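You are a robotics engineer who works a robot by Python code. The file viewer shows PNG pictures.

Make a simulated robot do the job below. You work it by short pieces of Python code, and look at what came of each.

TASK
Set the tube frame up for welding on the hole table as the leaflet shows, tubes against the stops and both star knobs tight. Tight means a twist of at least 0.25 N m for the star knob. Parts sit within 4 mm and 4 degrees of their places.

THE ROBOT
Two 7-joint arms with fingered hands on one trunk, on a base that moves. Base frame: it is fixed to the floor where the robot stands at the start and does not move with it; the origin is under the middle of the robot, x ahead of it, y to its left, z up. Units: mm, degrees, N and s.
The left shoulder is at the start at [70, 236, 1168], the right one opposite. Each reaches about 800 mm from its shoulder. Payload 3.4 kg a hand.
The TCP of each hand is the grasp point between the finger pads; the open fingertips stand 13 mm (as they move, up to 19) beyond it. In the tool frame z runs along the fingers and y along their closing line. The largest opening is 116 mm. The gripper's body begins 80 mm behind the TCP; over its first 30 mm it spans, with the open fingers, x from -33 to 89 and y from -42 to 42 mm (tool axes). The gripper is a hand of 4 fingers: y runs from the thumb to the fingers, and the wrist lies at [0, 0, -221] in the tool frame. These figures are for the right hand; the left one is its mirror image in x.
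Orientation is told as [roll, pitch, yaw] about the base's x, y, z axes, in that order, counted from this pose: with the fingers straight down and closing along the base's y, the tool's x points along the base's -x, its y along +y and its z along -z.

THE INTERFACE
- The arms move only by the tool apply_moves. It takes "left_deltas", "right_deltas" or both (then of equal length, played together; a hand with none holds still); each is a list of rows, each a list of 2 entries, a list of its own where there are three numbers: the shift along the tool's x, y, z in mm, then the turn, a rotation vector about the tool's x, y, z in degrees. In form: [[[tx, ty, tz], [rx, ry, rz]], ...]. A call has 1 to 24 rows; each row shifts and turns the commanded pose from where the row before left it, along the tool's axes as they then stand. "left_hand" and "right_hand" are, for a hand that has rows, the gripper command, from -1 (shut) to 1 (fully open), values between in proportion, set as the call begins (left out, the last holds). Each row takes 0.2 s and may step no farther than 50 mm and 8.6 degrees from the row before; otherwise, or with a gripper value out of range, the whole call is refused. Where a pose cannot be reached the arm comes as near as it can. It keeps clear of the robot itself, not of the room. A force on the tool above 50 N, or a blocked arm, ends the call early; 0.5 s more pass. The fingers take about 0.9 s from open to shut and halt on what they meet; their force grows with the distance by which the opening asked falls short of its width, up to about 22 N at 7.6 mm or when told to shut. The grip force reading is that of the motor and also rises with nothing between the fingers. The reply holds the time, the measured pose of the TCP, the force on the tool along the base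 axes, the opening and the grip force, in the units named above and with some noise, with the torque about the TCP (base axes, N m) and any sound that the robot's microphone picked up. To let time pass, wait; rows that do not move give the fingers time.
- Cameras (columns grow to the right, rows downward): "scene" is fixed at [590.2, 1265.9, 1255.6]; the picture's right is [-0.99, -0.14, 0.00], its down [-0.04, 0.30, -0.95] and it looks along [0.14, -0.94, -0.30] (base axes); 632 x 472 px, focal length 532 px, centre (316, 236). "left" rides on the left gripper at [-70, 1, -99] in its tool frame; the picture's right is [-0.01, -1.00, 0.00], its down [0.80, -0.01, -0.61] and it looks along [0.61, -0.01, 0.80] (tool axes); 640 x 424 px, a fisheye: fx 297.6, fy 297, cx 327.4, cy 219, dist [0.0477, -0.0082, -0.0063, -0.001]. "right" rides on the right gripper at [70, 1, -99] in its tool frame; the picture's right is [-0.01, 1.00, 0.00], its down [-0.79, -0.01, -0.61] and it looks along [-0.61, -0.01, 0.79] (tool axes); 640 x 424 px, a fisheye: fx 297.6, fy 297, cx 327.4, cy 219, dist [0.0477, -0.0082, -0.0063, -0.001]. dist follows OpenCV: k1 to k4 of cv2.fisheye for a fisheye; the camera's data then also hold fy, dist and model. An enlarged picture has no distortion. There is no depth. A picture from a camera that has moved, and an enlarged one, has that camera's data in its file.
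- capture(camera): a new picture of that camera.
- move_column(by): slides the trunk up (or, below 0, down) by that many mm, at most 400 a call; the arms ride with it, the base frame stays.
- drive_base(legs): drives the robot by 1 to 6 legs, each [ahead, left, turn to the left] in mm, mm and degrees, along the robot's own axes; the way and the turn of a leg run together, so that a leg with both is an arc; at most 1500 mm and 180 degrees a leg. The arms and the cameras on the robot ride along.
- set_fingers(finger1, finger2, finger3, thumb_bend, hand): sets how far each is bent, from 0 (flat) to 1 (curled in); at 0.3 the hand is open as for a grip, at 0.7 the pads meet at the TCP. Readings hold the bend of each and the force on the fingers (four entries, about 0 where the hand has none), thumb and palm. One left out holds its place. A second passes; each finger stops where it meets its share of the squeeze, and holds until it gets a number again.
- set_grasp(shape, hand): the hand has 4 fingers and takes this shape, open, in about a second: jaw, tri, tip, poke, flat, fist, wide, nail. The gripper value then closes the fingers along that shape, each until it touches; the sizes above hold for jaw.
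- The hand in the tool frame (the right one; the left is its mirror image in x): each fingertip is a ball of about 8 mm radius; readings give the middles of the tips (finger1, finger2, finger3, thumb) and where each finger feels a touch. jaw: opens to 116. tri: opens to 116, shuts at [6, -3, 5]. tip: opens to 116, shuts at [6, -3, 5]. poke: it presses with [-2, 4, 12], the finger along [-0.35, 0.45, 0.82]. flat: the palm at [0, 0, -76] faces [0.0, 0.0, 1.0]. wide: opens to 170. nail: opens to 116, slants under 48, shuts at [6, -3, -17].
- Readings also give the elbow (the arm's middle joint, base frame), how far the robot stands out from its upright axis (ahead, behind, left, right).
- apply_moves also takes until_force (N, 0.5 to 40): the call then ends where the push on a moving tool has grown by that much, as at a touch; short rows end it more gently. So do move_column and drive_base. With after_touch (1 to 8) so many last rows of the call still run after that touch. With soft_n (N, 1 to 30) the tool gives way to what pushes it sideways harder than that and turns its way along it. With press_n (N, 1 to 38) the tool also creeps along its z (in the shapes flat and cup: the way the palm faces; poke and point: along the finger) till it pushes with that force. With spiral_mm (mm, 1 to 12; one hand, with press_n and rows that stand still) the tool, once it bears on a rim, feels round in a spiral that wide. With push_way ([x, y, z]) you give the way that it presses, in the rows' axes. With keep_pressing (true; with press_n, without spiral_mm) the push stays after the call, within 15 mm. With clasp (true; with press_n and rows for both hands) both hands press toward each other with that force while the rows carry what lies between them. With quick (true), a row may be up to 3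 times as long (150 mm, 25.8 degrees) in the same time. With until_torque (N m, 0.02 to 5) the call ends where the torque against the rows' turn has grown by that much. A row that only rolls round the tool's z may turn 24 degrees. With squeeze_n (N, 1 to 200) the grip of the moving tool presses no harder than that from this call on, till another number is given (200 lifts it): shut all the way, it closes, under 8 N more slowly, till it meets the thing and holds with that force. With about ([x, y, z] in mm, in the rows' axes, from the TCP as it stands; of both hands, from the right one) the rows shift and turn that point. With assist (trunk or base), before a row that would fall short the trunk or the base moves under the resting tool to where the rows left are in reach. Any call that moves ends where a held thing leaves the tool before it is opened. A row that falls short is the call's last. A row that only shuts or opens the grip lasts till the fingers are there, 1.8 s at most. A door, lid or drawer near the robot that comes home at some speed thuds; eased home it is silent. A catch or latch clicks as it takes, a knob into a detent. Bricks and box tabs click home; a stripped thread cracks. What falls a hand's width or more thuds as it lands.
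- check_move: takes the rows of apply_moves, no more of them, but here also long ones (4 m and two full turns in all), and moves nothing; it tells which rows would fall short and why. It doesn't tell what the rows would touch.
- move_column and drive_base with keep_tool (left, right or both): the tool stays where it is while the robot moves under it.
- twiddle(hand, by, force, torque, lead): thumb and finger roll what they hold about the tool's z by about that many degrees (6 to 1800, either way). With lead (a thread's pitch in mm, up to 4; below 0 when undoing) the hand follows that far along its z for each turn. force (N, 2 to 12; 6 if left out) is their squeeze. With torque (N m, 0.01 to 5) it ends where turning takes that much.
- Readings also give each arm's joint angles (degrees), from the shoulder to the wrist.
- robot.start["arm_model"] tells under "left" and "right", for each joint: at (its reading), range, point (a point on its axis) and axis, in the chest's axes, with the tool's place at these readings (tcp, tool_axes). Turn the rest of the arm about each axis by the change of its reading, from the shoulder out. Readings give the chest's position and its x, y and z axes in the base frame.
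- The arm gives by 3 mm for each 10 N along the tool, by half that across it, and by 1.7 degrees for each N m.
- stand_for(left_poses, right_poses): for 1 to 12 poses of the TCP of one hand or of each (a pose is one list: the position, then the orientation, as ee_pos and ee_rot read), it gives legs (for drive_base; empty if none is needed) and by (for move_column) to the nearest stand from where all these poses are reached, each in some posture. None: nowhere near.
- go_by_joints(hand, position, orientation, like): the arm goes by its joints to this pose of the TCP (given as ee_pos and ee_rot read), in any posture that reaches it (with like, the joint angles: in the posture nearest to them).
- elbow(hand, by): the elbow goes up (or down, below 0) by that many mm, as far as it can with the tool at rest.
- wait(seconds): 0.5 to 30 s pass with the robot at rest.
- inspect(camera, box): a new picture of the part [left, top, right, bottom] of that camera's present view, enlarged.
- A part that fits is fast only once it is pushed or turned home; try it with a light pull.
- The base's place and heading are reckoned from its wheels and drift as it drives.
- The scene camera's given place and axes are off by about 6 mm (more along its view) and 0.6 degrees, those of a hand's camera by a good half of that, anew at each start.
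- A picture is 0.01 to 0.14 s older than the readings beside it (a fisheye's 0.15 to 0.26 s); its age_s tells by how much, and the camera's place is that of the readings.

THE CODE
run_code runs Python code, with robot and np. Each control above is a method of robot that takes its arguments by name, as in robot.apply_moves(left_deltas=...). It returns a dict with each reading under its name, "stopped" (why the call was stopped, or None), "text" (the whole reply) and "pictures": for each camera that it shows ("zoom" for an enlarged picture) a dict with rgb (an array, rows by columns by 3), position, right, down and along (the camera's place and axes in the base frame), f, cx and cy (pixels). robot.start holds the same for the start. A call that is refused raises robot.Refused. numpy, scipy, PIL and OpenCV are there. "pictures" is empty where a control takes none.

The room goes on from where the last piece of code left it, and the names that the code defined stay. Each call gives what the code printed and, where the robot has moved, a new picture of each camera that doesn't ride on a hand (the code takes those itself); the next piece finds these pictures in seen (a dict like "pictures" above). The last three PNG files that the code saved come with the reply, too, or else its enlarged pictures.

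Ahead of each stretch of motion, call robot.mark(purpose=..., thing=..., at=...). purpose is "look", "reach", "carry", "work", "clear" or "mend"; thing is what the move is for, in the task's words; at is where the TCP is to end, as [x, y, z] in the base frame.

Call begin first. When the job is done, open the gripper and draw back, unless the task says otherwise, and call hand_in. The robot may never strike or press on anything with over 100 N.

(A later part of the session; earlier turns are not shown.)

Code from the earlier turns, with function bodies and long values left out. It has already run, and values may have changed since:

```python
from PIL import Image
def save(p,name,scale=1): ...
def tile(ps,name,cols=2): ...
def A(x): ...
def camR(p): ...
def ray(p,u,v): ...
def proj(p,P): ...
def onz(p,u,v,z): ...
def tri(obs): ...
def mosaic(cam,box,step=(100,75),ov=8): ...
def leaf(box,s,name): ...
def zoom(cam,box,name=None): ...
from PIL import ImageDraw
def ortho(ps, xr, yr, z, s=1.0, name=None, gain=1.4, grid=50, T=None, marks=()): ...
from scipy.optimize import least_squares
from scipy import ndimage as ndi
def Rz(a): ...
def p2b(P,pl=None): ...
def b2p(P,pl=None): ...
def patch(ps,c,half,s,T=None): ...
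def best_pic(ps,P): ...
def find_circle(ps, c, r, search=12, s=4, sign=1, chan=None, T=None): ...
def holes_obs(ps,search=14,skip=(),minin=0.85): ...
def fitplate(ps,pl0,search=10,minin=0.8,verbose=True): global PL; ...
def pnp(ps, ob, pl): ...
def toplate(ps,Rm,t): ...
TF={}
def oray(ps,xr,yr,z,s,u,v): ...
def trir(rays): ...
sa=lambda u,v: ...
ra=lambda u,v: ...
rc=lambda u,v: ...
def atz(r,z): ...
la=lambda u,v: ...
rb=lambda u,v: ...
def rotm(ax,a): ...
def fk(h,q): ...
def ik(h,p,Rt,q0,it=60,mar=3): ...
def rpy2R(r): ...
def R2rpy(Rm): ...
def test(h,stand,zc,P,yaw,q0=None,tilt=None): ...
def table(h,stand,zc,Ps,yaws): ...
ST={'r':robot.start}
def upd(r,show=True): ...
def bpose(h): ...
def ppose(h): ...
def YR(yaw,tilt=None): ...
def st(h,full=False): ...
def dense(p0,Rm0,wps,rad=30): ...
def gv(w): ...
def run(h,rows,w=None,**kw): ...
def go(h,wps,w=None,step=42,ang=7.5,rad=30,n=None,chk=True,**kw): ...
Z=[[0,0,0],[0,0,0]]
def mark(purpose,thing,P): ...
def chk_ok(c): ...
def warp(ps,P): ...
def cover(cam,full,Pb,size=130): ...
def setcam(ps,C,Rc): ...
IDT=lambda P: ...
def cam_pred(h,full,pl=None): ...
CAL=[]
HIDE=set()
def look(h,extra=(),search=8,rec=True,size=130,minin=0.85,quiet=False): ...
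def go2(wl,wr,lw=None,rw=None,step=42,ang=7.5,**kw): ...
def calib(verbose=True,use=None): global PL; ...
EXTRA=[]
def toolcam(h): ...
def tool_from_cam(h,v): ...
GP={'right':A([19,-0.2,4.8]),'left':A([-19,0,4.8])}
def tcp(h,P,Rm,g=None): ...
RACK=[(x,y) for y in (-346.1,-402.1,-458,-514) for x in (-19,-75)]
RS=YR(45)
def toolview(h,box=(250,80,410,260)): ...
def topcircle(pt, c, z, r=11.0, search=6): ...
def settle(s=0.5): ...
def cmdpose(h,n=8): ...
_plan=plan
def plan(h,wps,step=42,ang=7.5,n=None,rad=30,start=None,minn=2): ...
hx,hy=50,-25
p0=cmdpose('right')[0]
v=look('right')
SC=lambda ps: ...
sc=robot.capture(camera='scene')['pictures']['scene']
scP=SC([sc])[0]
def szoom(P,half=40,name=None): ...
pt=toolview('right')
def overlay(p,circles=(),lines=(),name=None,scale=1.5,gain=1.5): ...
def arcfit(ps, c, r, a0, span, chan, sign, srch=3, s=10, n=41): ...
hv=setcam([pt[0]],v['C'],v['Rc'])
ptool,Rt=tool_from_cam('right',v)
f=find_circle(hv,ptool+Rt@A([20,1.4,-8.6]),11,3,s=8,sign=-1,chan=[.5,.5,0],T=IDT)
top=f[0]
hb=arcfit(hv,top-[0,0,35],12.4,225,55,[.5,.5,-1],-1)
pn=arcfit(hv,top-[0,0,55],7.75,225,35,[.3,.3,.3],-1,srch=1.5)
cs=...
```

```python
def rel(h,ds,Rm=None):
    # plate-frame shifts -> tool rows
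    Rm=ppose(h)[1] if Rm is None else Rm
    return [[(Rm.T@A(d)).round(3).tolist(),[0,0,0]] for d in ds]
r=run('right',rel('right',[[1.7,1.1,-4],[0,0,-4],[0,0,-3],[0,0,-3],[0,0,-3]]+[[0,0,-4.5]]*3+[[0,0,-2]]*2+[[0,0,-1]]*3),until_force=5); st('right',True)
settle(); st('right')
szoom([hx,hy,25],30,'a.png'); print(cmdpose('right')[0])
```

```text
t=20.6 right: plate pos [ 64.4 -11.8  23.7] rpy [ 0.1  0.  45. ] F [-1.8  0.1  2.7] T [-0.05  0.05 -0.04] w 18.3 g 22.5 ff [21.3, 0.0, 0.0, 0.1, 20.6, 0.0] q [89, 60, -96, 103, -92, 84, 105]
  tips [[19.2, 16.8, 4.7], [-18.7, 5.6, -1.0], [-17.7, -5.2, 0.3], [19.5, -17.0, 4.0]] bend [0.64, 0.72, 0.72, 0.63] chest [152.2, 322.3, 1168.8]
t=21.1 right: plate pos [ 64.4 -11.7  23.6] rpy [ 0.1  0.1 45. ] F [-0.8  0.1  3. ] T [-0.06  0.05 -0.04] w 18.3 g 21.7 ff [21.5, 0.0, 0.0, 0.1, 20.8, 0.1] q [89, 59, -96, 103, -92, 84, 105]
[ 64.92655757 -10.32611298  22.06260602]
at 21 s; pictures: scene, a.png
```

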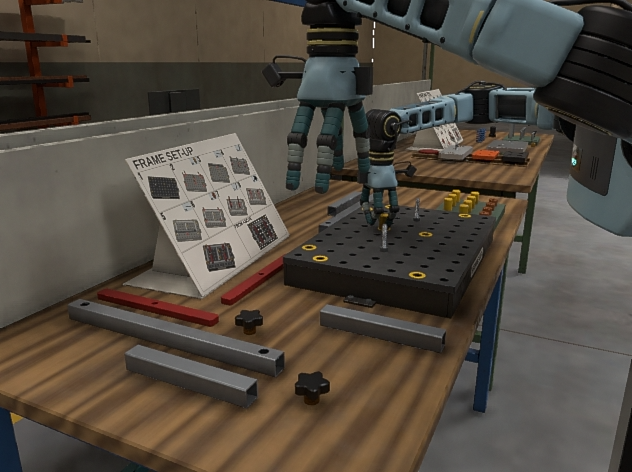

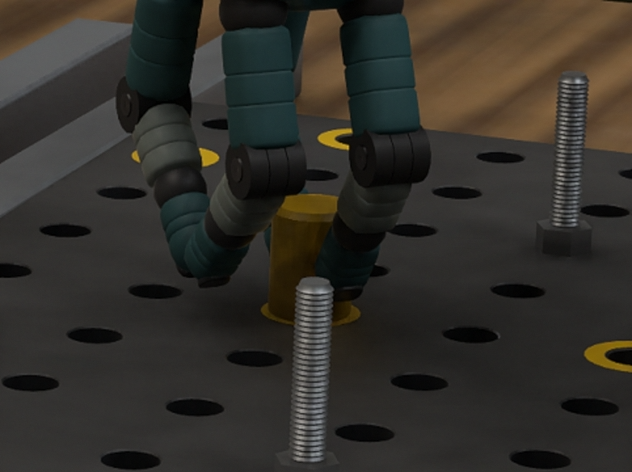

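```python
v=look('right')
def stopc(x,y,z=0): return [([x,y,z+34],11),([x,y,z+32.3],12.4),([x,y,z],12.4)]
overlay(szoom([hx,hy,20],20),stopc(hx,hy),name='a.png',scale=2,gain=2.2)
CAL[:]=[c for i,c in enumerate(CAL) if i not in (2,3)]
calib()
```

```text
look right: 21 holes rms 0.09 cam [ 14.4 -59.6 122.3] vs pred [-0.03 -0.26  0.07] rot [ 0.05  0.08 -0.1 ]
PL [563.36  82.23 882.09 -16.55] HE L [ 0.03  0.15 -0.05  2.34 -0.19 -0.89] R [ 0.13 -0.13  0.14  0.69 -0.62  0.28]
   right [  1.  99. 372.] [-0.1  -0.01  0.19] [-0.08 -0.03  0.01]
   left [-98. 414. 371.] [ 0.04 -0.05  0.02] [-0.01 -0.01  0.01]
   right [ 12. -61. 157.] [0.74 0.13 0.05] [-0.    0.01  0.04]
   right [ 14. -60. 122.] [-0.63 -0.07 -0.26] [ 0.05  0.06 -0.07]
at 21 s; pictures: a.png
```

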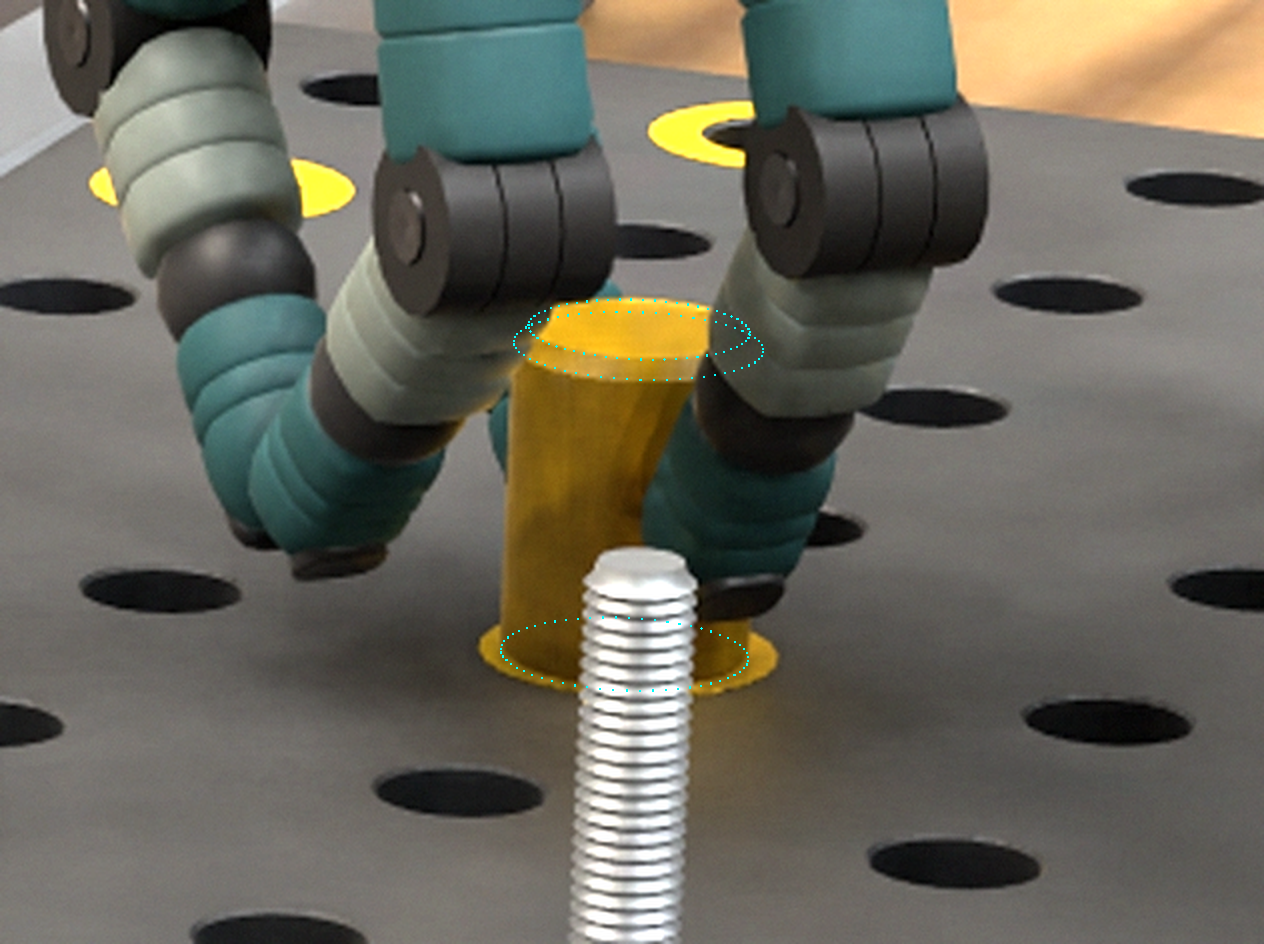

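```python
print(ST['r']['right_touch'])
def touchc(h):
    t=ST['r'][h+'_touch']
    if isinstance(t,str): t=eval(t.replace('-,','None,').replace('-]','None]'))
    return t
t=touchc('right'); tc=(A(t[0])+A(t[3]))/2; pb,Rb=bpose('right'); Pb=pb+Rb@tc; print(tc,b2p(Pb))
def mk(Pb,Pp,stand,sig=0.5): return lambda x,stands:(b2p(Pb,x[12+4*stands.index(stand):16+4*stands.index(stand)])[:2]-A(Pp))/sig
EXTRA.append(mk(Pb,[50,-25],1,0.4)); calib(); print(toolcam('right')[0])
GP['right']=A([19,0.3,4.8])
def next_stop(k,via=()):
    x,y=RACK[k]; mark('clear','stop',ppose('right')[0]+[0,0,40])
    run('right',[Z],w=42)
    p0=cmdpose('right')[0]; mark('reach','next stop',tcp('right',[x,y,-18],RS))
    go('right',[(p0+[0,0,62],RS,35),*via,(tcp('right',[x,y,72],RS),RS,50),(tcp('right',[x,y,0],RS),RS,5),(tcp('right',[x,y,-18],RS),RS)])
    settle(); pt=toolview('right'); f=topcircle(pt,(19,0),-9.2); print('stop in tool frame',f); save(pt[0],'a.png'); st('right'); return f
f=next_stop(1)
```

```text
[[18.5, 12.6, 3.8], None, None, [18.7, -12.2, 3.2]]
[18.6  0.2  3.5] [ 52.1877467  -23.63933205  20.03875933]
PL [565.56  82.83 882.09 -16.53] HE L [ 0.03  0.16 -0.07  1.76 -1.78 -2.11] R [ 0.13 -0.12  0.12  0.59  1.06  1.57]
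   right [  1.  99. 372.] [-0.26  0.7   0.2 ] [-0.08 -0.03  0.01]
   left [-98. 414. 371.] [ 0.08 -0.02  0.01] [-0.01 -0.01  0.01]
   right [ 12. -61. 157.] [ 1.13 -0.07  0.05] [-0.    0.01  0.04]
   right [ 14. -60. 122.] [-0.24 -0.28 -0.26] [ 0.05  0.06 -0.07]
[ 68.34021727   0.80671198 -97.69420544]
t=26.5 right: plate pos [ -61.4 -334.8  -12.1] rpy [ 0.2  0.2 45. ] F [-0.8 -0.  -0.3] T [-0.   -0.02 -0.01] w 42.7 g 0.0 ff [0.0, 0.0, 0.1, 0.0, 0.0, 0.0] q [93, 118, -106, 112, -97, 78, 57]
stop in tool frame (array([16.44429091,  0.57304147, -9.2       ]), np.float64(10.846405886253132), np.float64(0.7083333333333334))
t=27.0 right: plate pos [ -61.3 -334.8  -12. ] rpy [ 0.2  0.2 44.9] F [-0.5  0.4  0.2] T [ 0.01  0.02 -0.03] w 42.7 g 0.0 ff [0.0, 0.0, 0.0, 0.0, 0.0, 0.0] q [93, 118, -106, 112, -97, 78, 57]
at 27 s; pictures: scene, a.png
```

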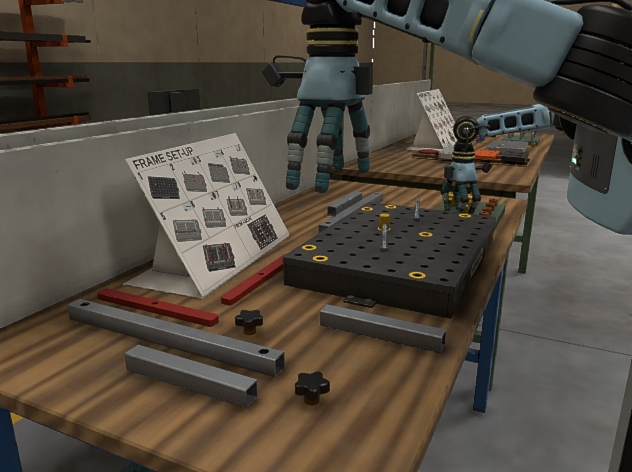

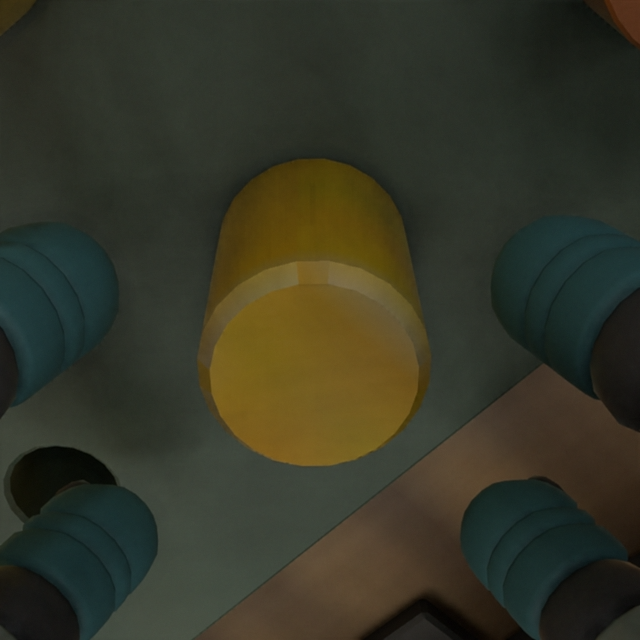

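```python
def stop_in_tool(z0,c=(19,0),r=11.0,search=7):
    pt=toolview('right'); Cc=pt[0]['position']; f=topcircle(pt,c,z0,r,search)
    k=r/f[1]; P=Cc+(f[0]-Cc)*k
    return P,f,pt
def pinch(w=10):
    run('right',[Z],w=w); r=ST['r']; ff=r['right_finger forces']; print('pinch',ff,r['right_touch'])
    assert ff[0]>12 and ff[4]>12
def hover_stop(hole,via=()):
    hx,hy=hole; mark('carry','stop',tcp('right',[hx,hy,19],RS)); p0=cmdpose('right')[0]
    go('right',[(p0+[0,0,40],RS,5),(p0+[0,25,135],RS,60),*via,(tcp('right',[hx,hy,118],RS),RS,50),(tcp('right',[hx,hy,53],RS),RS)])
    settle(1.0)
    v=look('right'); P,f,pt=stop_in_tool(-9.2); hv=setcam(pt,v['C'],v['Rc']); ptool,Rt=tool_from_cam('right',v)
    top=ptool+Rt@P
    hb=arcfit(hv,top-[0,0,34],12.4,225,55,[.5,.5,-1],-1); pn=arcfit(hv,A([*hb[0][:2],top[2]-54]),7.75,225,35,[.3,.3,.3],-1,srch=1.2)
    print('in tool',P.round(2),'top',top.round(2),'head bottom',hb[0].round(2),round(hb[1],2),'pin',pn[0].round(2),round(pn[1],2))
    cs=[(top,11),(hb[0],12.4),(pn[0],7.75),([hx,hy,0.3],15)]
    tile([overlay(hv[0],cs,gain=2.0,scale=1),overlay(szoom([hx,hy,35],24),cs,scale=1,gain=2.0)],'a.png')
    return top,hb[0],pn[0]
run('right',[[[-2.6,-0.2,1.2],[0,0,0]]]); pinch()
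res=hover_stop((-50,-25),via=[([-60,-125,125],RS,40)])
```

```text
pinch [21.5, 0.0, 0.0, 0.0, 20.8, 0.0] [[18.5, 12.8, 3.5], None, None, [19.0, -12.0, 3.0]]
t=33.2 right: plate pos [-37.7 -12.   56.8] rpy [-0.1 -0.1 44.9] F [-0.2  0.  -1.7] T [ 0.03 -0.    0.01] w 20.3 g 22.2 ff [20.9, 0.0, 0.0, 0.0, 20.9, 0.1] q [89, 70, -90, 129, -91, 89, 120]
look right: 33 holes rms 0.08 cam [-88.1 -59.1 155. ] vs pred [ 0.28 -1.08 -0.35] rot [ 0.1   0.04 -0.01]
in tool [ 18.01   0.3  -10.97] top [-51.94 -24.12  67.78] head bottom [-51.56 -24.64  33.78] 0.07 pin [-51.55 -25.13  13.78] 0.0
at 34 s; pictures: scene, a.png
```

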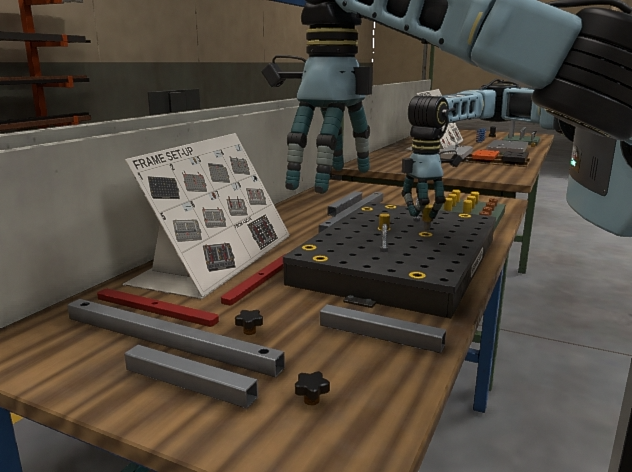

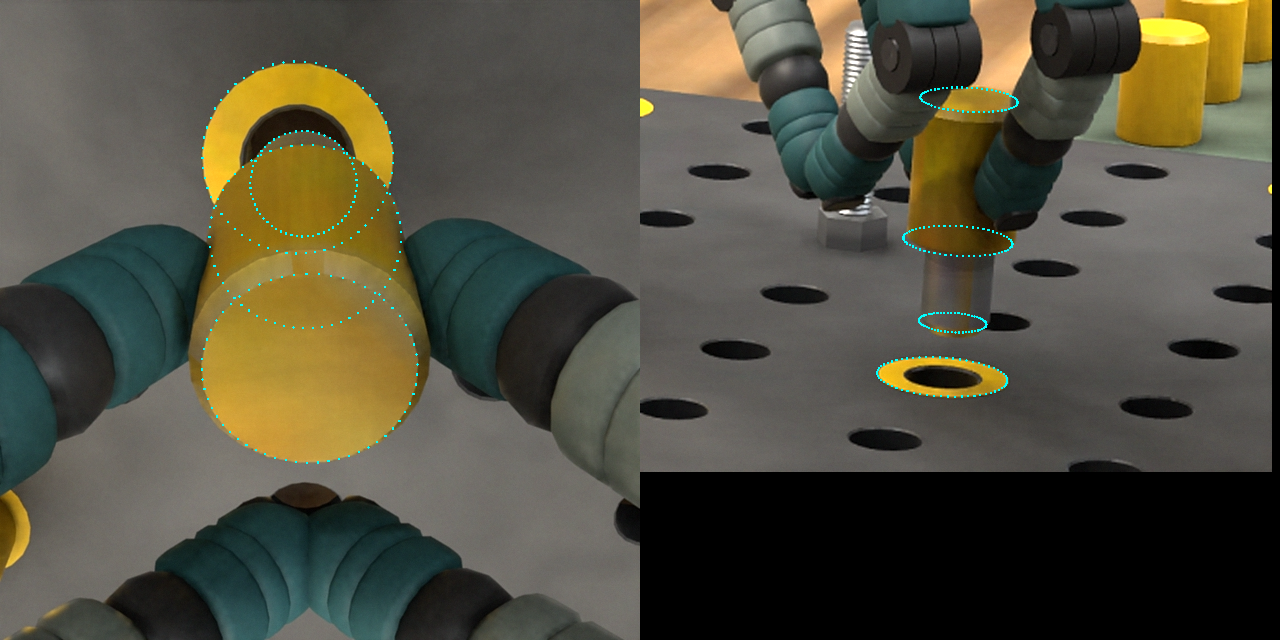

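```python
def insert_stop(hole,res):
    top,hb,pn=res; est=(hb[:2]+pn[:2])/2+[-0.7,-0.3]; d=A(hole)-est; H=hb[2]; print('corr',d.round(2),'H',round(H,1))
    assert np.linalg.norm(d)<6 and 26<H<42
    z0=ppose('right')[0][2]; mark('work','stop into its hole',ppose('right')[0]-[0,0,H])
    rest=H-24-4
    r=run('right',rel('right',[[*d,-max(rest,1)*0.7],[0,0,-max(rest,1)*0.3-2],[0,0,-3],[0,0,-3],[0,0,-4]]+[[0,0,-4.5]]*3+[[0,0,-2]]*2+[[0,0,-1]]*2),until_force=5); st('right')
    drop=z0-ppose('right')[0][2]; print('drop',round(drop,1),'of',round(H,1)); HIDE.add(tuple(hole))
    assert drop>H-2.0
def next_stop(k,via=()):
    x,y=RACK[k]; mark('clear','stop',ppose('right')[0]+[0,0,40])
    run('right',[Z],w=42)
    p0=cmdpose('right')[0]; mark('reach','next stop',tcp('right',[x,y,-18],RS))
    go('right',[(p0+[0,0,62],RS,35),*via,(tcp('right',[x,y,75],RS),RS,55),(tcp('right',[x,y,8],RS),RS)])
    settle(0.7); P,f,pt=stop_in_tool(16.8); print('stop in tool frame',P.round(2),f[2]); save(pt[0],'b.png')
    d=P-A([18.6,0.3,-9.2]); assert np.linalg.norm(d[:2])<6 and abs(d[2]-26)<5 and f[2]>0.5
    zt=ppose('right')[0][2]+13.2
    run('right',[[[d[0]*.7,d[1]*.7,zt*.45],[0,0,0]],[[d[0]*.3,d[1]*.3,zt*.4],[0,0,0]],[[0,0,zt*.15],[0,0,0]]]); st('right')
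insert_stop((-50,-25),res)
next_stop(2); pinch()
res=hover_stop((100,225))
```

```text
corr [2.25 0.19] H 33.8
STOPPED: stopped in row 12 (right hand): the force on the tool changed by as much as was asked; the commanded pose now lies on the row's line, as far along as the tool got
t=37.2 right: plate pos [-36.1 -10.4  23.1] rpy [-0.1  0.  44.8] F [-0.4  0.7 -1.2] T [ 0.02  0.06 -0.01] w 20.2 g 21.9 ff [21.8, 0.0, 0.0, 0.0, 20.8, 0.0] q [85, 70, -93, 127, -96, 85, 120]
drop 33.6 of 33.8
t=42.2 right: plate pos [  -3.7 -389.1   13.5] rpy [-0.3  0.1 44.9] F [-0.2 -0.6 -0.1] T [-0.01 -0.02  0.01] w 41.8 g 0.0 ff [0.1, 0.0, 0.0, 0.0, 0.0, 0.0] q [85, 107, -95, 92, -89, 80, 47]
stop in tool frame [18.85  1.72 17.23] 0.6805555555555556
t=44.0 right: plate pos [  -6.7 -389.3  -11.9] rpy [-0.2  0.1 44.9] F [-1.1 -0.2  0.1] T [-0.01  0.02  0.  ] w 41.8 g 0.0 ff [0.0, 0.0, 0.0, 0.0, 0.0, 0.0] q [83, 106, -98, 92, -89, 75, 47]
pinch [21.2, 0.0, 0.0, 0.0, 21.7, 0.0] [[19.3, 12.7, 3.6], None, None, [18.4, -11.4, 3.8]]
t=50.8 right: plate pos [114.5 236.7  61. ] rpy [ 0.1 -0.1 44.9] F [ 0.3  0.8 -0.7] T [ 0.02 -0.02 -0.01] w 17.0 g 20.5 ff [20.2, 0.1, 0.0, 0.0, 20.1, 0.0] q [89, 5, -88, 48, -92, 90, 104]
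look right: 7 holes rms 0.09 cam [ 63.1 189.4 159.3] vs pred [0.65 0.49 0.54] rot [-0.09  0.    0.02]
in tool [ 22.75   0.89 -15.78] top [ 95.56 221.37  77.16] head bottom [ 97.88 223.19  43.16] 0.09 pin [ 97.79 222.69  23.16] 0.0
at 52 s; pictures: scene, b.png, a.png
```

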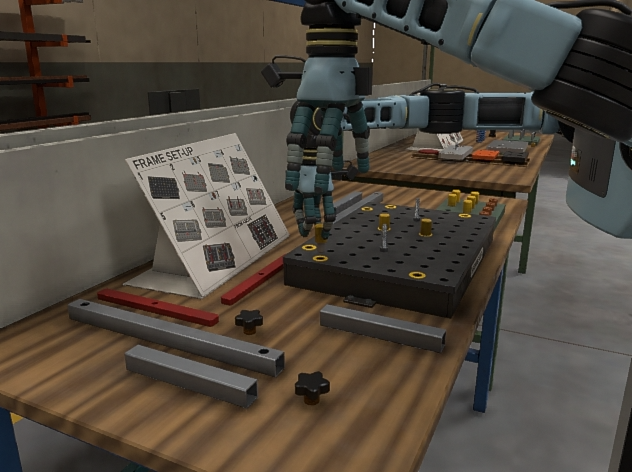

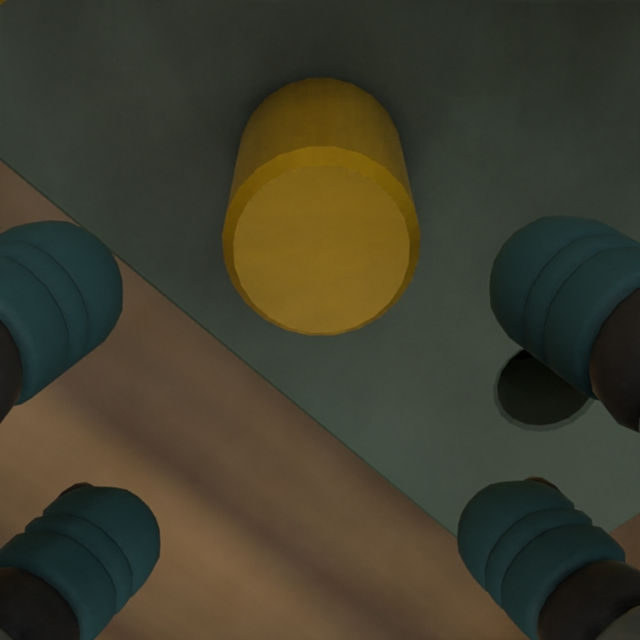

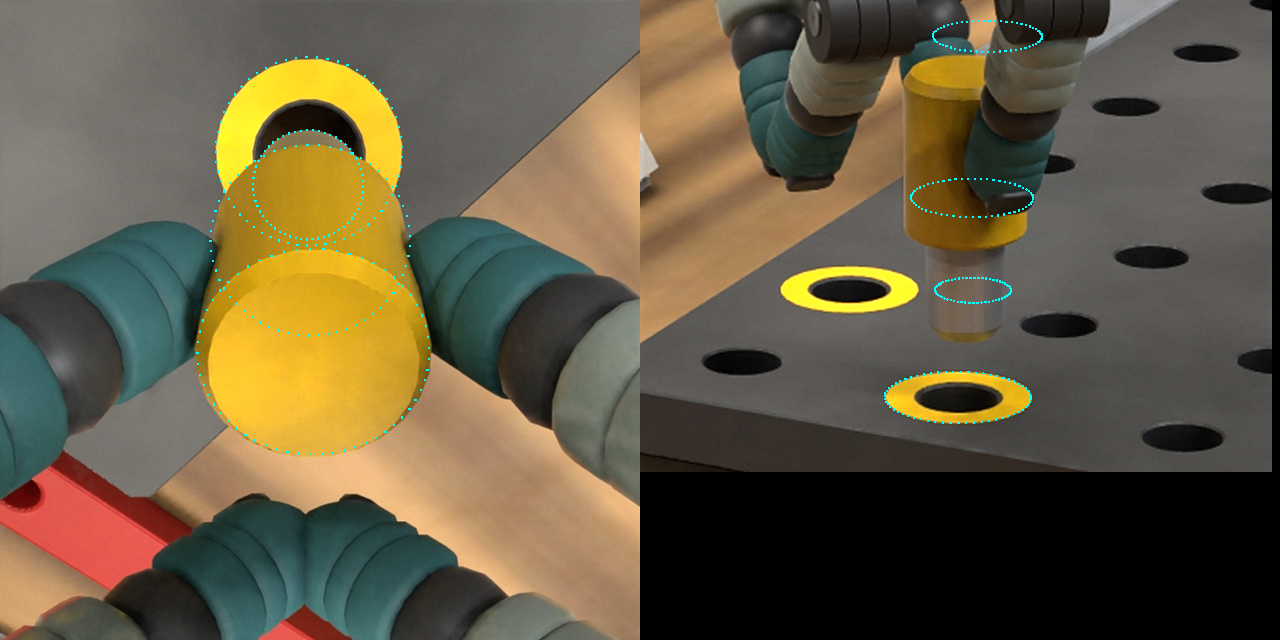

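```python
ZP={'z':-12.6}
def meas_stop(hole,v=None):
    hx,hy=hole
    v=v or look('right'); pt=toolview('right'); hv=setcam(pt,v['C'],v['Rc']); ptool,Rt=tool_from_cam('right',v)
    top=ptool+Rt@A([18.6,0.3,ZP['z']+3.7])
    hb=arcfit(hv,top-[0,0,34],12.4,225,55,[.5,.5,-1],-1); pn=arcfit(hv,A([*hb[0][:2],top[2]-54]),7.75,225,35,[.3,.3,.3],-1,srch=1.2)
    print('top',top.round(2),'head bottom',hb[0].round(2),round(hb[1],2),'pin',pn[0].round(2),round(pn[1],2))
    cs=[(top,11),(hb[0],12.4),(pn[0],7.75),([hx,hy,0.3],15)]
    tile([overlay(hv[0],cs,gain=2.0,scale=1),overlay(szoom([hx,hy,35],24),cs,scale=1,gain=2.0)],'a.png')
    return top,hb[0],pn[0]
res=meas_stop((100,225),look('right',rec=False))
```

```text
look right: 7 holes rms 0.08 cam [ 63.7 189.2 159.5] vs pred [1.19 0.28 0.67] rot [-0.03  0.19  0.03]
top [ 99.15 223.76  70.33] head bottom [ 99.54 224.58  36.33] 0.01 pin [ 99.27 224.05  16.33] 0.01
at 52 s; pictures: a.png
```

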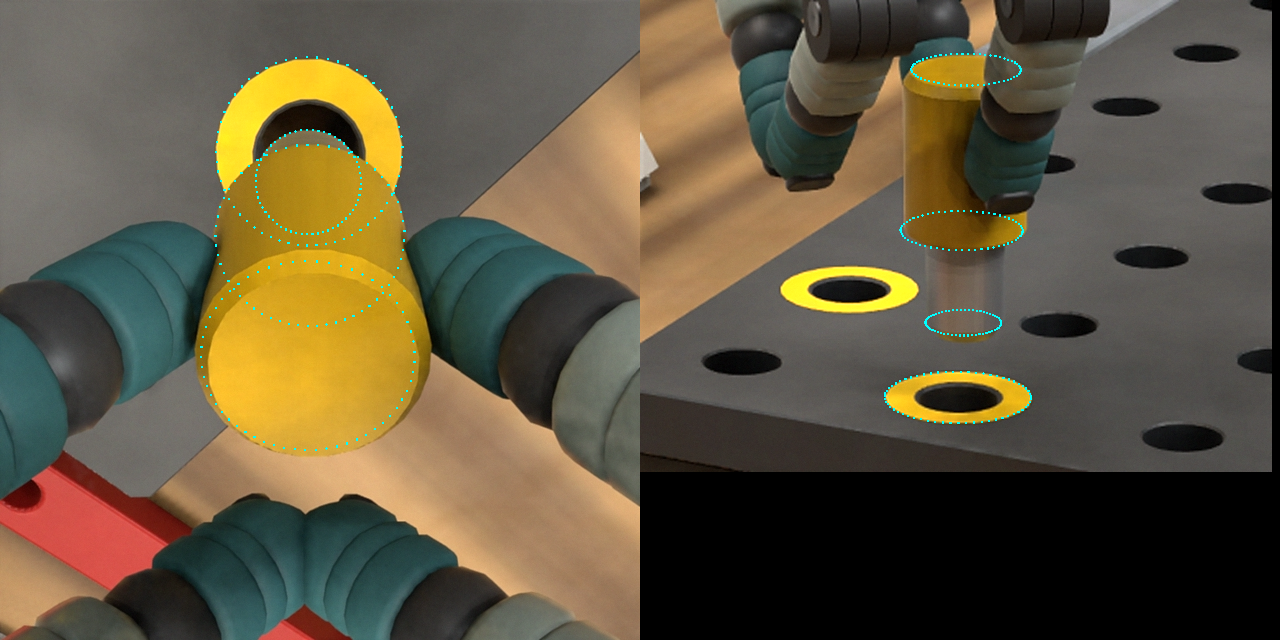

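```python
def hover_stop(hole,via=()):
    hx,hy=hole; mark('carry','stop',tcp('right',[hx,hy,19],RS)); p0=cmdpose('right')[0]; ZP['z']=ppose('right')[0][2]
    go('right',[(p0+[0,0,40],RS,5),(p0+[0,25,135],RS,60),*via,(tcp('right',[hx,hy,118],RS),RS,50),(tcp('right',[hx,hy,52],RS),RS)])
    settle(0.8)
    return meas_stop(hole)
def stop_in_tool(z0,c=(19,0),r=11.0,search=7):
    # the near foot of the head and the top's far edge, at known height
    pt=toolview('right'); Cc=pt[0]['position']; f=topcircle(pt,c,z0,r,search)
    if abs(f[1]-11)<0.3: return f[0],f,pt
    g=arcfit(pt,A([f[0][0],f[0][1],z0+34]),12.4,0,55,[.5,.5,-1],-1)
    return A([g[0][0],g[0][1],z0]),(g[0],11,0.6 if g[1]<0.2 else 0),pt
def next_stop(k,via=()):
    x,y=RACK[k]; mark('clear','stop',ppose('right')[0]+[0,0,40])
    run('right',[Z],w=42)
    p0=cmdpose('right')[0]; mark('reach','next stop',tcp('right',[x,y,-18],RS))
    go('right',[(p0+[0,0,62],RS,35),*via,(tcp('right',[x,y,75],RS),RS,55),(tcp('right',[x,y,8],RS),RS)])
    settle(0.7); z=ppose('right')[0][2]; P,f,pt=stop_in_tool(z+3.7); print('stop in tool frame',P.round(2),f[1:]); save(pt[0],'b.png')
    d=P-A([18.4,0.3,-9.2]); assert np.linalg.norm(d[:2])<6 and f[2]>0.5
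    zt=z+13.4
    run('right',[[[d[0]*.7,d[1]*.7,zt*.45],[0,0,0]],[[d[0]*.3,d[1]*.3,zt*.4],[0,0,0]],[[0,0,zt*.15],[0,0,0]]]); st('right')
insert_stop((100,225),res)
next_stop(3); pinch()
res=hover_stop((150,175))
```

```text
corr [1.29 0.98] H 36.3
STOPPED: stopped in row 12 (right hand): the force on the tool changed by as much as was asked; the commanded pose now lies on the row's line, as far along as the tool got
t=54.8 right: plate pos [114.3 238.5  25.2] rpy [ 0.2  0.  44.9] F [-1.  -0.8 -0.7] T [ 0.04 -0.02 -0.01] w 17.2 g 20.8 ff [20.7, 0.0, 0.0, 0.0, 20.9, 0.1] q [86, 4, -90, 45, -93, 87, 103]
drop 35.8 of 36.3
t=61.4 right: plate pos [ -65.1 -390.4   14.3] rpy [-0.4  0.  45. ] F [-0.7 -0.3  0.1] T [0.01 0.   0.  ] w 42.3 g 0.1 ff [0.0, 0.0, 0.1, 0.0, 0.0, 0.0] q [87, 120, -97, 105, -91, 80, 47]
stop in tool frame [15.27 -0.77 18.11] (np.float64(11.079633005093076), np.float64(0.8888888888888888))
t=63.2 right: plate pos [ -60.7 -385.9  -12.8] rpy [-0.4  0.  45. ] F [0.1 1.2 0.2] T [ 0.01 -0.03  0.02] w 42.3 g 0.1 ff [0.0, 0.0, 0.0, 0.0, 0.1, 0.0] q [86, 118, -101, 104, -92, 76, 47]
pinch [20.4, 0.0, 0.0, 0.1, 20.3, 0.1] [[18.4, 12.9, 4.5], None, None, [19.5, -11.5, 3.5]]
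t=69.8 right: plate pos [163.1 186.1  58.5] rpy [ 0.2 -0.2 45. ] F [-0.2  0.  -0.9] T [-0.   -0.02  0.01] w 20.1 g 22.1 ff [20.2, 0.1, 0.0, 0.1, 20.3, 0.0] q [88, 6, -85, 37, -95, 91, 92]
look right: 6 holes rms 0.06 cam [113.6 138.6 155.1] vs pred [-0.28 -0.8  -0.31] rot [0.12 0.03 0.  ]
top [149.62 173.07  67.36] head bottom [148.89 172.75  33.36] 0.09 pin [148.83 172.46  13.36] 0.0
at 71 s; pictures: scene, b.png, a.png
```

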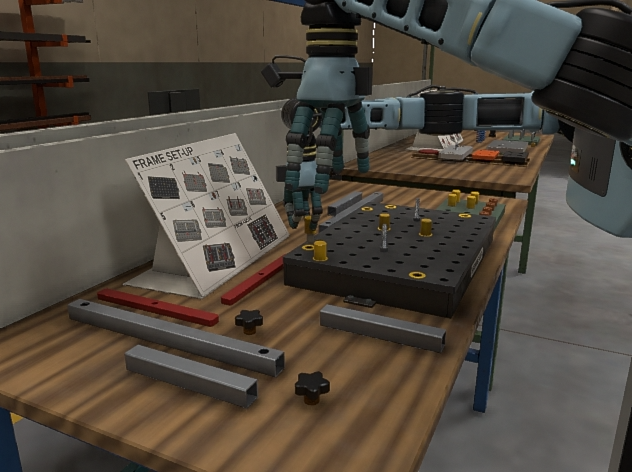

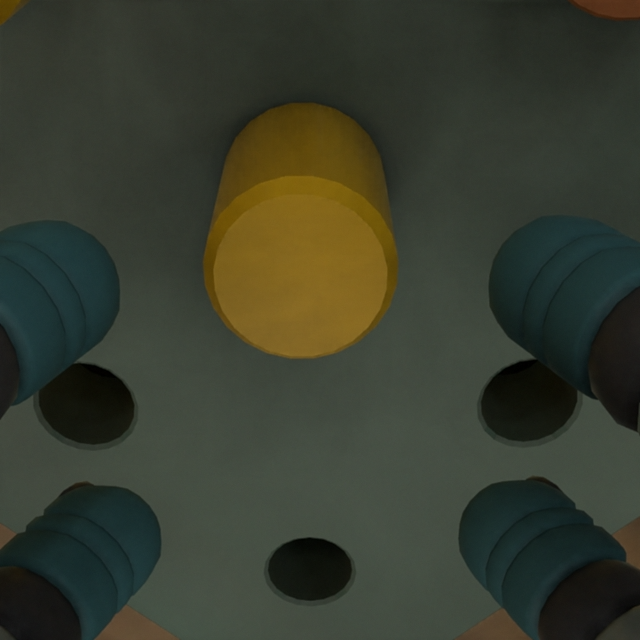

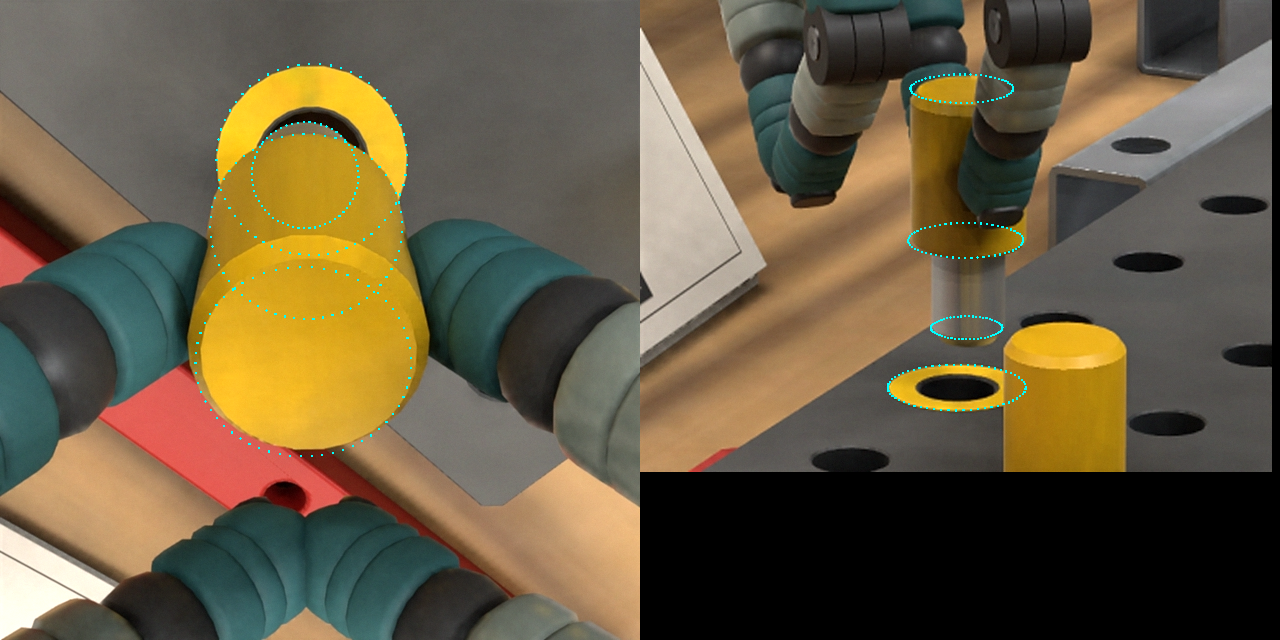

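```python
insert_stop((150,175),res)
next_stop(4); pinch()
res=hover_stop((-100,225),via=[([-70,-120,127],RS,80)])
```

```text
corr [1.84 2.69] H 33.4
STOPPED: stopped in row 12 (right hand): the force on the tool changed by as much as was asked; the commanded pose now lies on the row's line, as far along as the tool got
t=73.5 right: plate pos [165.5 189.6  23.5] rpy [ 0.1  0.  45.1] F [-0.2 -0.7  0.1] T [0.01 0.06 0.  ] w 20.0 g 21.8 ff [21.5, 0.0, 0.0, 0.0, 21.2, 0.0] q [85, 4, -86, 32, -96, 88, 90]
drop 35.1 of 33.4
t=80.2 right: plate pos [  -5.8 -444.1   11.5] rpy [ 0.1  0.  44.9] F [-0.2  0.7 -0.3] T [-0.03  0.01  0.  ] w 42.7 g 0.1 ff [0.0, 0.0, 0.1, 0.0, 0.0, 0.0] q [78, 105, -91, 80, -84, 78, 36]
stop in tool frame [19.99 -0.02 15.31] (np.float64(11.28253925504553), np.float64(0.5555555555555556))
t=82.0 right: plate pos [  -6.6 -444.8  -12.5] rpy [ 0.1  0.  44.9] F [0.8 0.5 0.5] T [0.01 0.   0.03] w 42.7 g 0.0 ff [0.0, 0.0, 0.0, 0.0, 0.0, 0.0] q [76, 104, -94, 79, -83, 74, 35]
pinch [10.3, 0.0, 0.1, 0.0, 11.6, 0.0] [[17.2, 13.4, 4.0], None, None, [16.8, -11.2, 4.3]]
Traceback (most recent call last):
  File "code34", line 3, in <module>
    next_stop(4); pinch()
                  ~~~~~^^
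  File "code30", line 8, in pinch
    assert ff[0]>12 and ff[4]>12
           ^^^^^^^^^^^^^^^^^^^^^
AssertionError
at 84 s; pictures: scene, b.png
```

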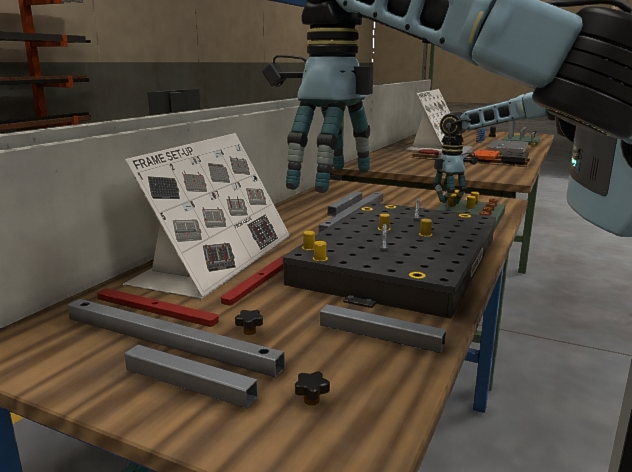

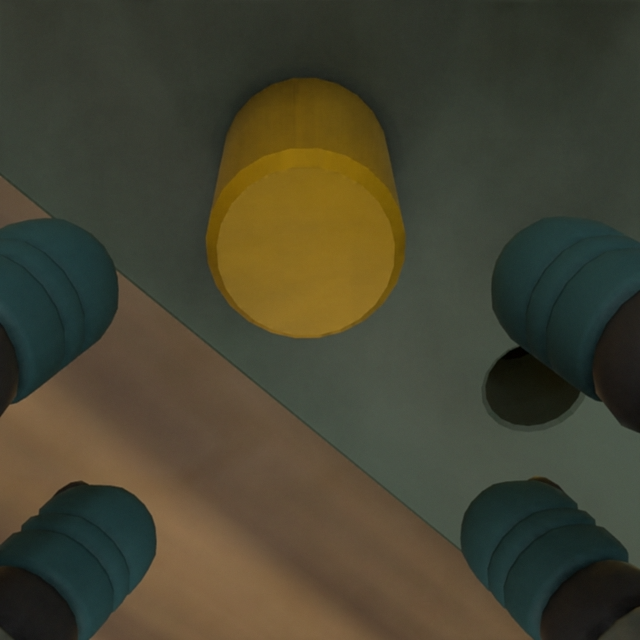

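```python
settle(); st('right',True); print(ST['r']['right_touch'])
pt=toolview('right'); f=topcircle(pt,(19,0),-9.2); print(f); save(pt[0],'a.png')
```

```text
t=84.2 right: plate pos [  -8.8 -445.9  -12. ] rpy [ 0.1 -0.1 45. ] F [-0.1 -2.3  0.8] T [-0.05 -0.02  0.01] w 16.1 g 18.0 ff [16.4, 0.0, 0.0, 0.0, 17.6, 0.0] q [76, 104, -94, 79, -83, 74, 35]
  tips [[19.5, 18.2, 4.3], [-18.5, 5.9, 0.9], [-18.9, -4.2, 1.4], [19.2, -15.3, 2.9]] bend [0.64, 0.72, 0.72, 0.64] chest [150.8, 321.1, 1167.7]
[[17.2, 12.5, 3.8], None, None, [16.6, -10.9, 4.0]]
(array([13.812465  ,  1.81489202, -9.2       ]), np.float64(10.937907594681814), np.float64(0.6805555555555556))
at 84 s; pictures: scene, a.png
```

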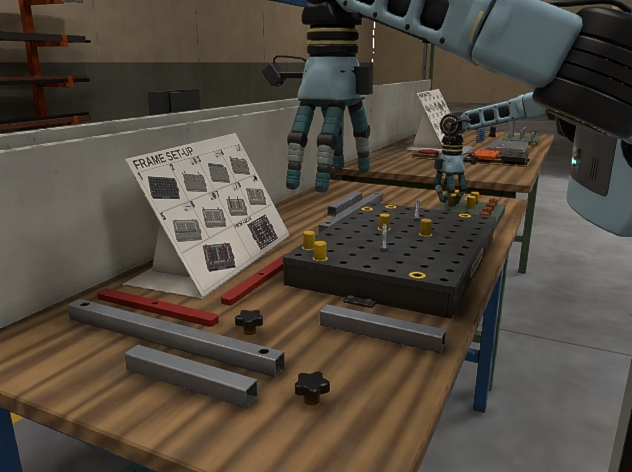

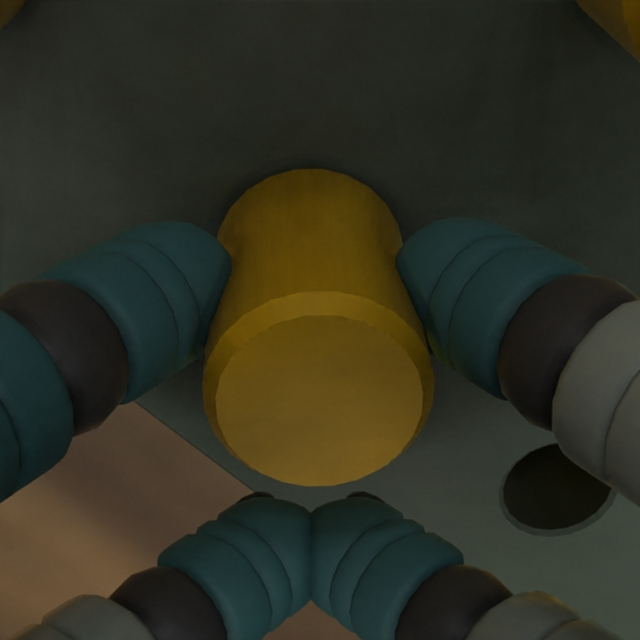

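```python
mark('mend','grip on the fifth stop',tcp('right',[-19,-458,-18],RS))
run('right',[Z],w=36)
def stop_foot(z0,c=(18.6,0.3)):
    pt=toolview('right'); g=arcfit(pt,A([c[0],c[1],z0+34]),12.4,0,55,[.5,.5,-1],-1,srch=6)
    return A([g[0][0],g[0][1],z0]),g[1],pt
settle(); z=ppose('right')[0][2]; P,e,pt=stop_foot(z+3.7,(15,1)); print(P,e,topcircle(pt,(16,0),z+3.7)); st('right'); print(cmdpose('right')[0])
```

```text
[ 16.35814421   0.40298529 -10.09286581] 0.011765577227290436 (array([ 16.76243737,   0.56989603, -10.09286581]), np.float64(10.80340299240343), np.float64(0.6944444444444444))
t=86.0 right: plate pos [  -7.4 -445.6  -13.8] rpy [ 0.1 -0.1 44.8] F [-0.2 -1.9 -0.1] T [-0.04  0.03  0.02] w 36.3 g 0.2 ff [0.0, 0.1, 0.0, 0.1, 0.0, 0.0] q [76, 104, -94, 79, -83, 74, 35]
[  -8.02698901 -445.02437934  -12.51845064]
at 86 s; pictures: scene, 575_zoom.png
```

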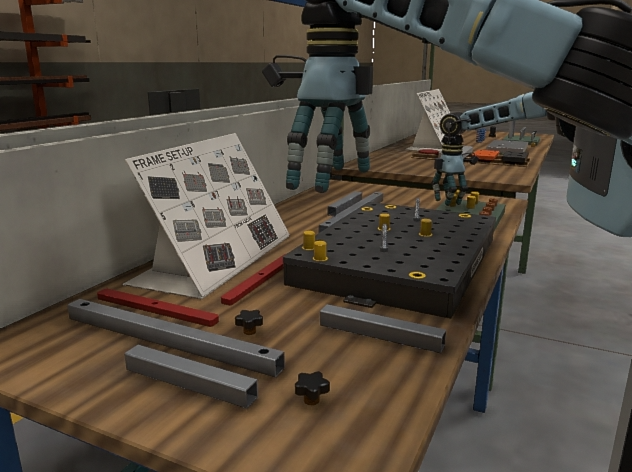

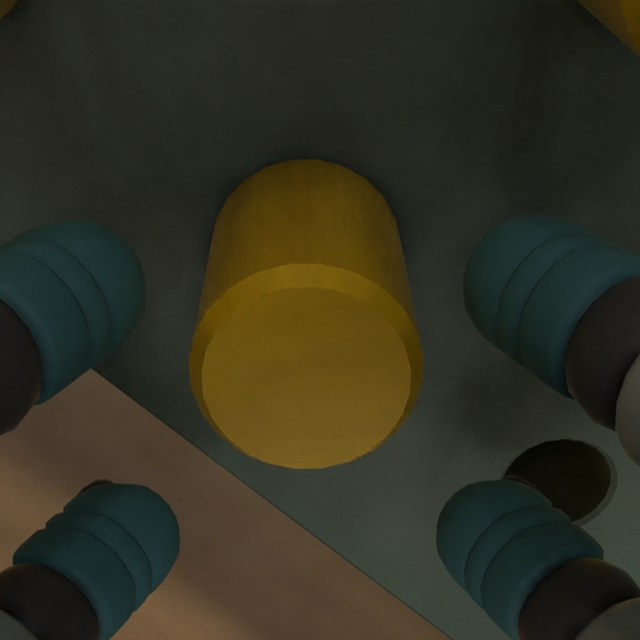

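```python
def centre_stop():
    settle(0.6); z=ppose('right')[0][2]; P,e,pt=stop_foot(z+3.7); save(pt[0],'b.png')
    d=P[:2]-A([18.8,0.3]); print('off',d.round(2),round(e,2),'z',round(z,1)); assert e<0.2 and np.linalg.norm(d)<7
    if abs(d[0])>0.9 or abs(d[1])>2: run('right',[[[d[0],d[1],0],[0,0,0]]])
def next_stop(k,via=()):
    x,y=RACK[k]; mark('clear','stop',ppose('right')[0]+[0,0,40])
    run('right',[Z],w=42)
    p0=cmdpose('right',14)[0]; mark('reach','next stop',tcp('right',[x,y,-18],RS))
    go('right',[(p0+[0,0,62],RS,35),*via,(tcp('right',[x+.5,y+1,75],RS),RS,50),(tcp('right',[x+.5,y+1,0],RS),RS,5),(tcp('right',[x+.5,y+1,-18],RS),RS)])
    centre_stop()
run('right',[[[-2.6,0,0],[0,0,0]]]); pinch()
res=hover_stop((-100,225),via=[([-70,-120,127],RS,80)])
```

```text
pinch [21.7, 0.0, 0.0, 0.0, 21.7, 0.0] [[18.9, 12.7, 5.3], None, None, [18.2, -11.9, 4.2]]
t=93.6 right: plate pos [-88.4 235.9  55.5] rpy [ 0.1 -0.1 44.9] F [ 0.7 -0.4 -1.2] T [ 0.02 -0.04  0.  ] w 18.0 g 22.1 ff [21.7, 0.0, 0.1, 0.0, 21.8, 0.1] q [85, 17, -87, 102, -94, 92, 146]
look right: 16 holes rms 0.05 cam [-137.4  188.4  153.2] vs pred [ 0.06 -1.86  0.25] rot [ 0.06 -0.03 -0.01]
top [-101.02  222.56   64.66] head bottom [-101.34  222.79   30.66] 0.08 pin [-101.44  222.13   10.66] 0.0
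at 94 s; pictures: scene, a.png
```

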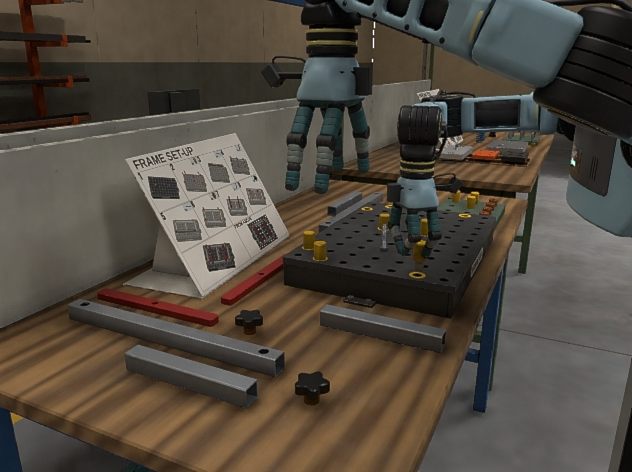

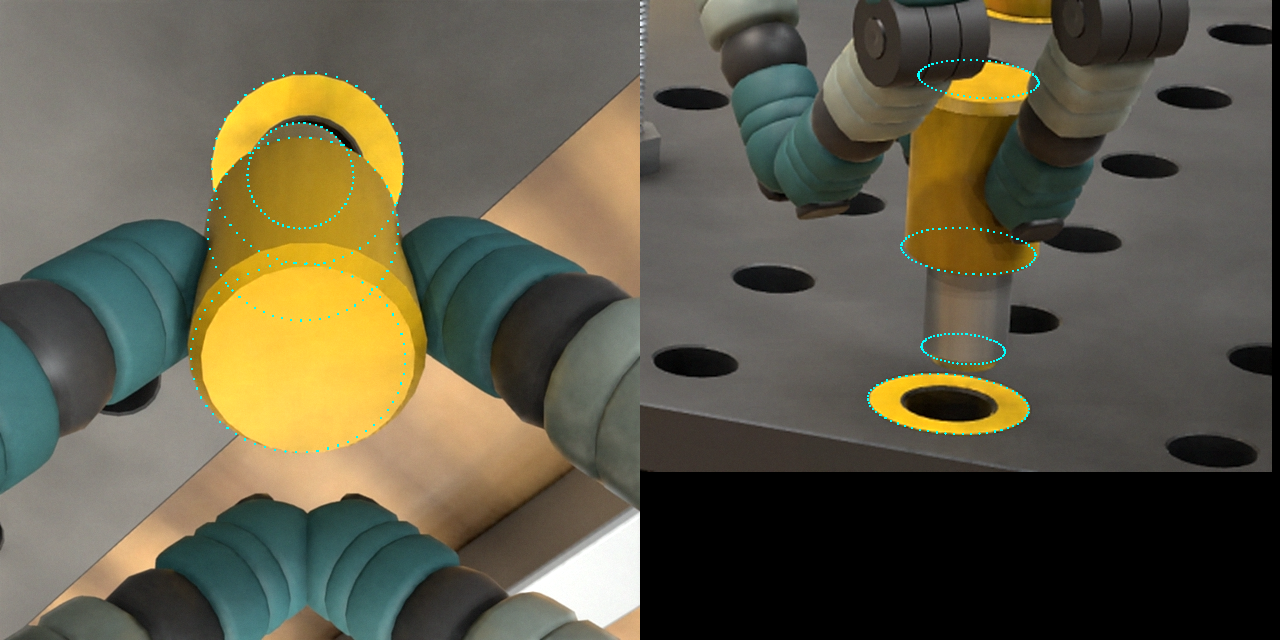

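```python
insert_stop((-100,225),res)
next_stop(5,via=[([-70,-100,90],RS,80)]); pinch()
def hover_stop(hole,via=(),H=118):
    hx,hy=hole; mark('carry','stop',tcp('right',[hx,hy,19],RS)); p0=cmdpose('right',14)[0]; ZP['z']=ppose('right')[0][2]
    go('right',[(p0+[0,0,40],RS,5),(p0+[0,20,H+17],RS,50),*via,(tcp('right',[hx+1.2,hy+1.5,H],RS),RS,40),(tcp('right',[hx+1.2,hy+1.5,53],RS),RS)])
    settle(0.8)
    return meas_stop(hole)
res=hover_stop((150,-175),H=90)
```

```text
corr [2.09 2.84] H 30.7
STOPPED: stopped in row 12 (right hand): the force on the tool changed by as much as was asked; the commanded pose now lies on the row's line, as far along as the tool got
t=97.5 right: plate pos [-86.2 240.5  25.1] rpy [ 0.1  0.  44.9] F [-1.6  0.1  0.2] T [ 0.03  0.03 -0.03] w 18.0 g 22.2 ff [22.6, 0.0, 0.0, 0.0, 22.1, 0.0] q [83, 16, -89, 100, -97, 90, 146]
drop 30.7 of 30.7
t=104.4 right: plate pos [ -62.2 -444.1  -13.3] rpy [-0.2  0.2 44.9] F [-0.  -0.6 -0.1] T [-0.01  0.02  0.04] w 42.9 g 0.0 ff [0.0, 0.1, 0.1, 0.0, 0.0, 0.1] q [83, 116, -100, 91, -87, 73, 36]
off [-0.84 -0.21] 0.01 z -13.3
pinch [19.9, 0.0, 0.0, 0.0, 19.8, 0.0] [[19.3, 12.7, 4.1], None, None, [18.9, -12.6, 4.3]]
t=109.4 right: plate pos [ 165.2 -159.4   56.8] rpy [-0.2  0.1 44.8] F [-0.6  0.1 -0.6] T [-0.01 -0.   -0.06] w 18.8 g 22.2 ff [20.6, 0.1, 0.1, 0.0, 20.7, 0.0] q [82, 62, -80, 73, -95, 92, 72]
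look right: 14 holes rms 0.04 cam [ 116.5 -207.5  154.5] vs pred [ 0.49 -0.31 -0.47] rot [ 0.02 -0.02  0.03]
top [ 152.62 -173.42   66.81] head bottom [ 153.45 -173.32   32.81] 0.05 pin [ 153.48 -173.82   12.81] 0.0
at 110 s; pictures: scene, b.png, a.png
```

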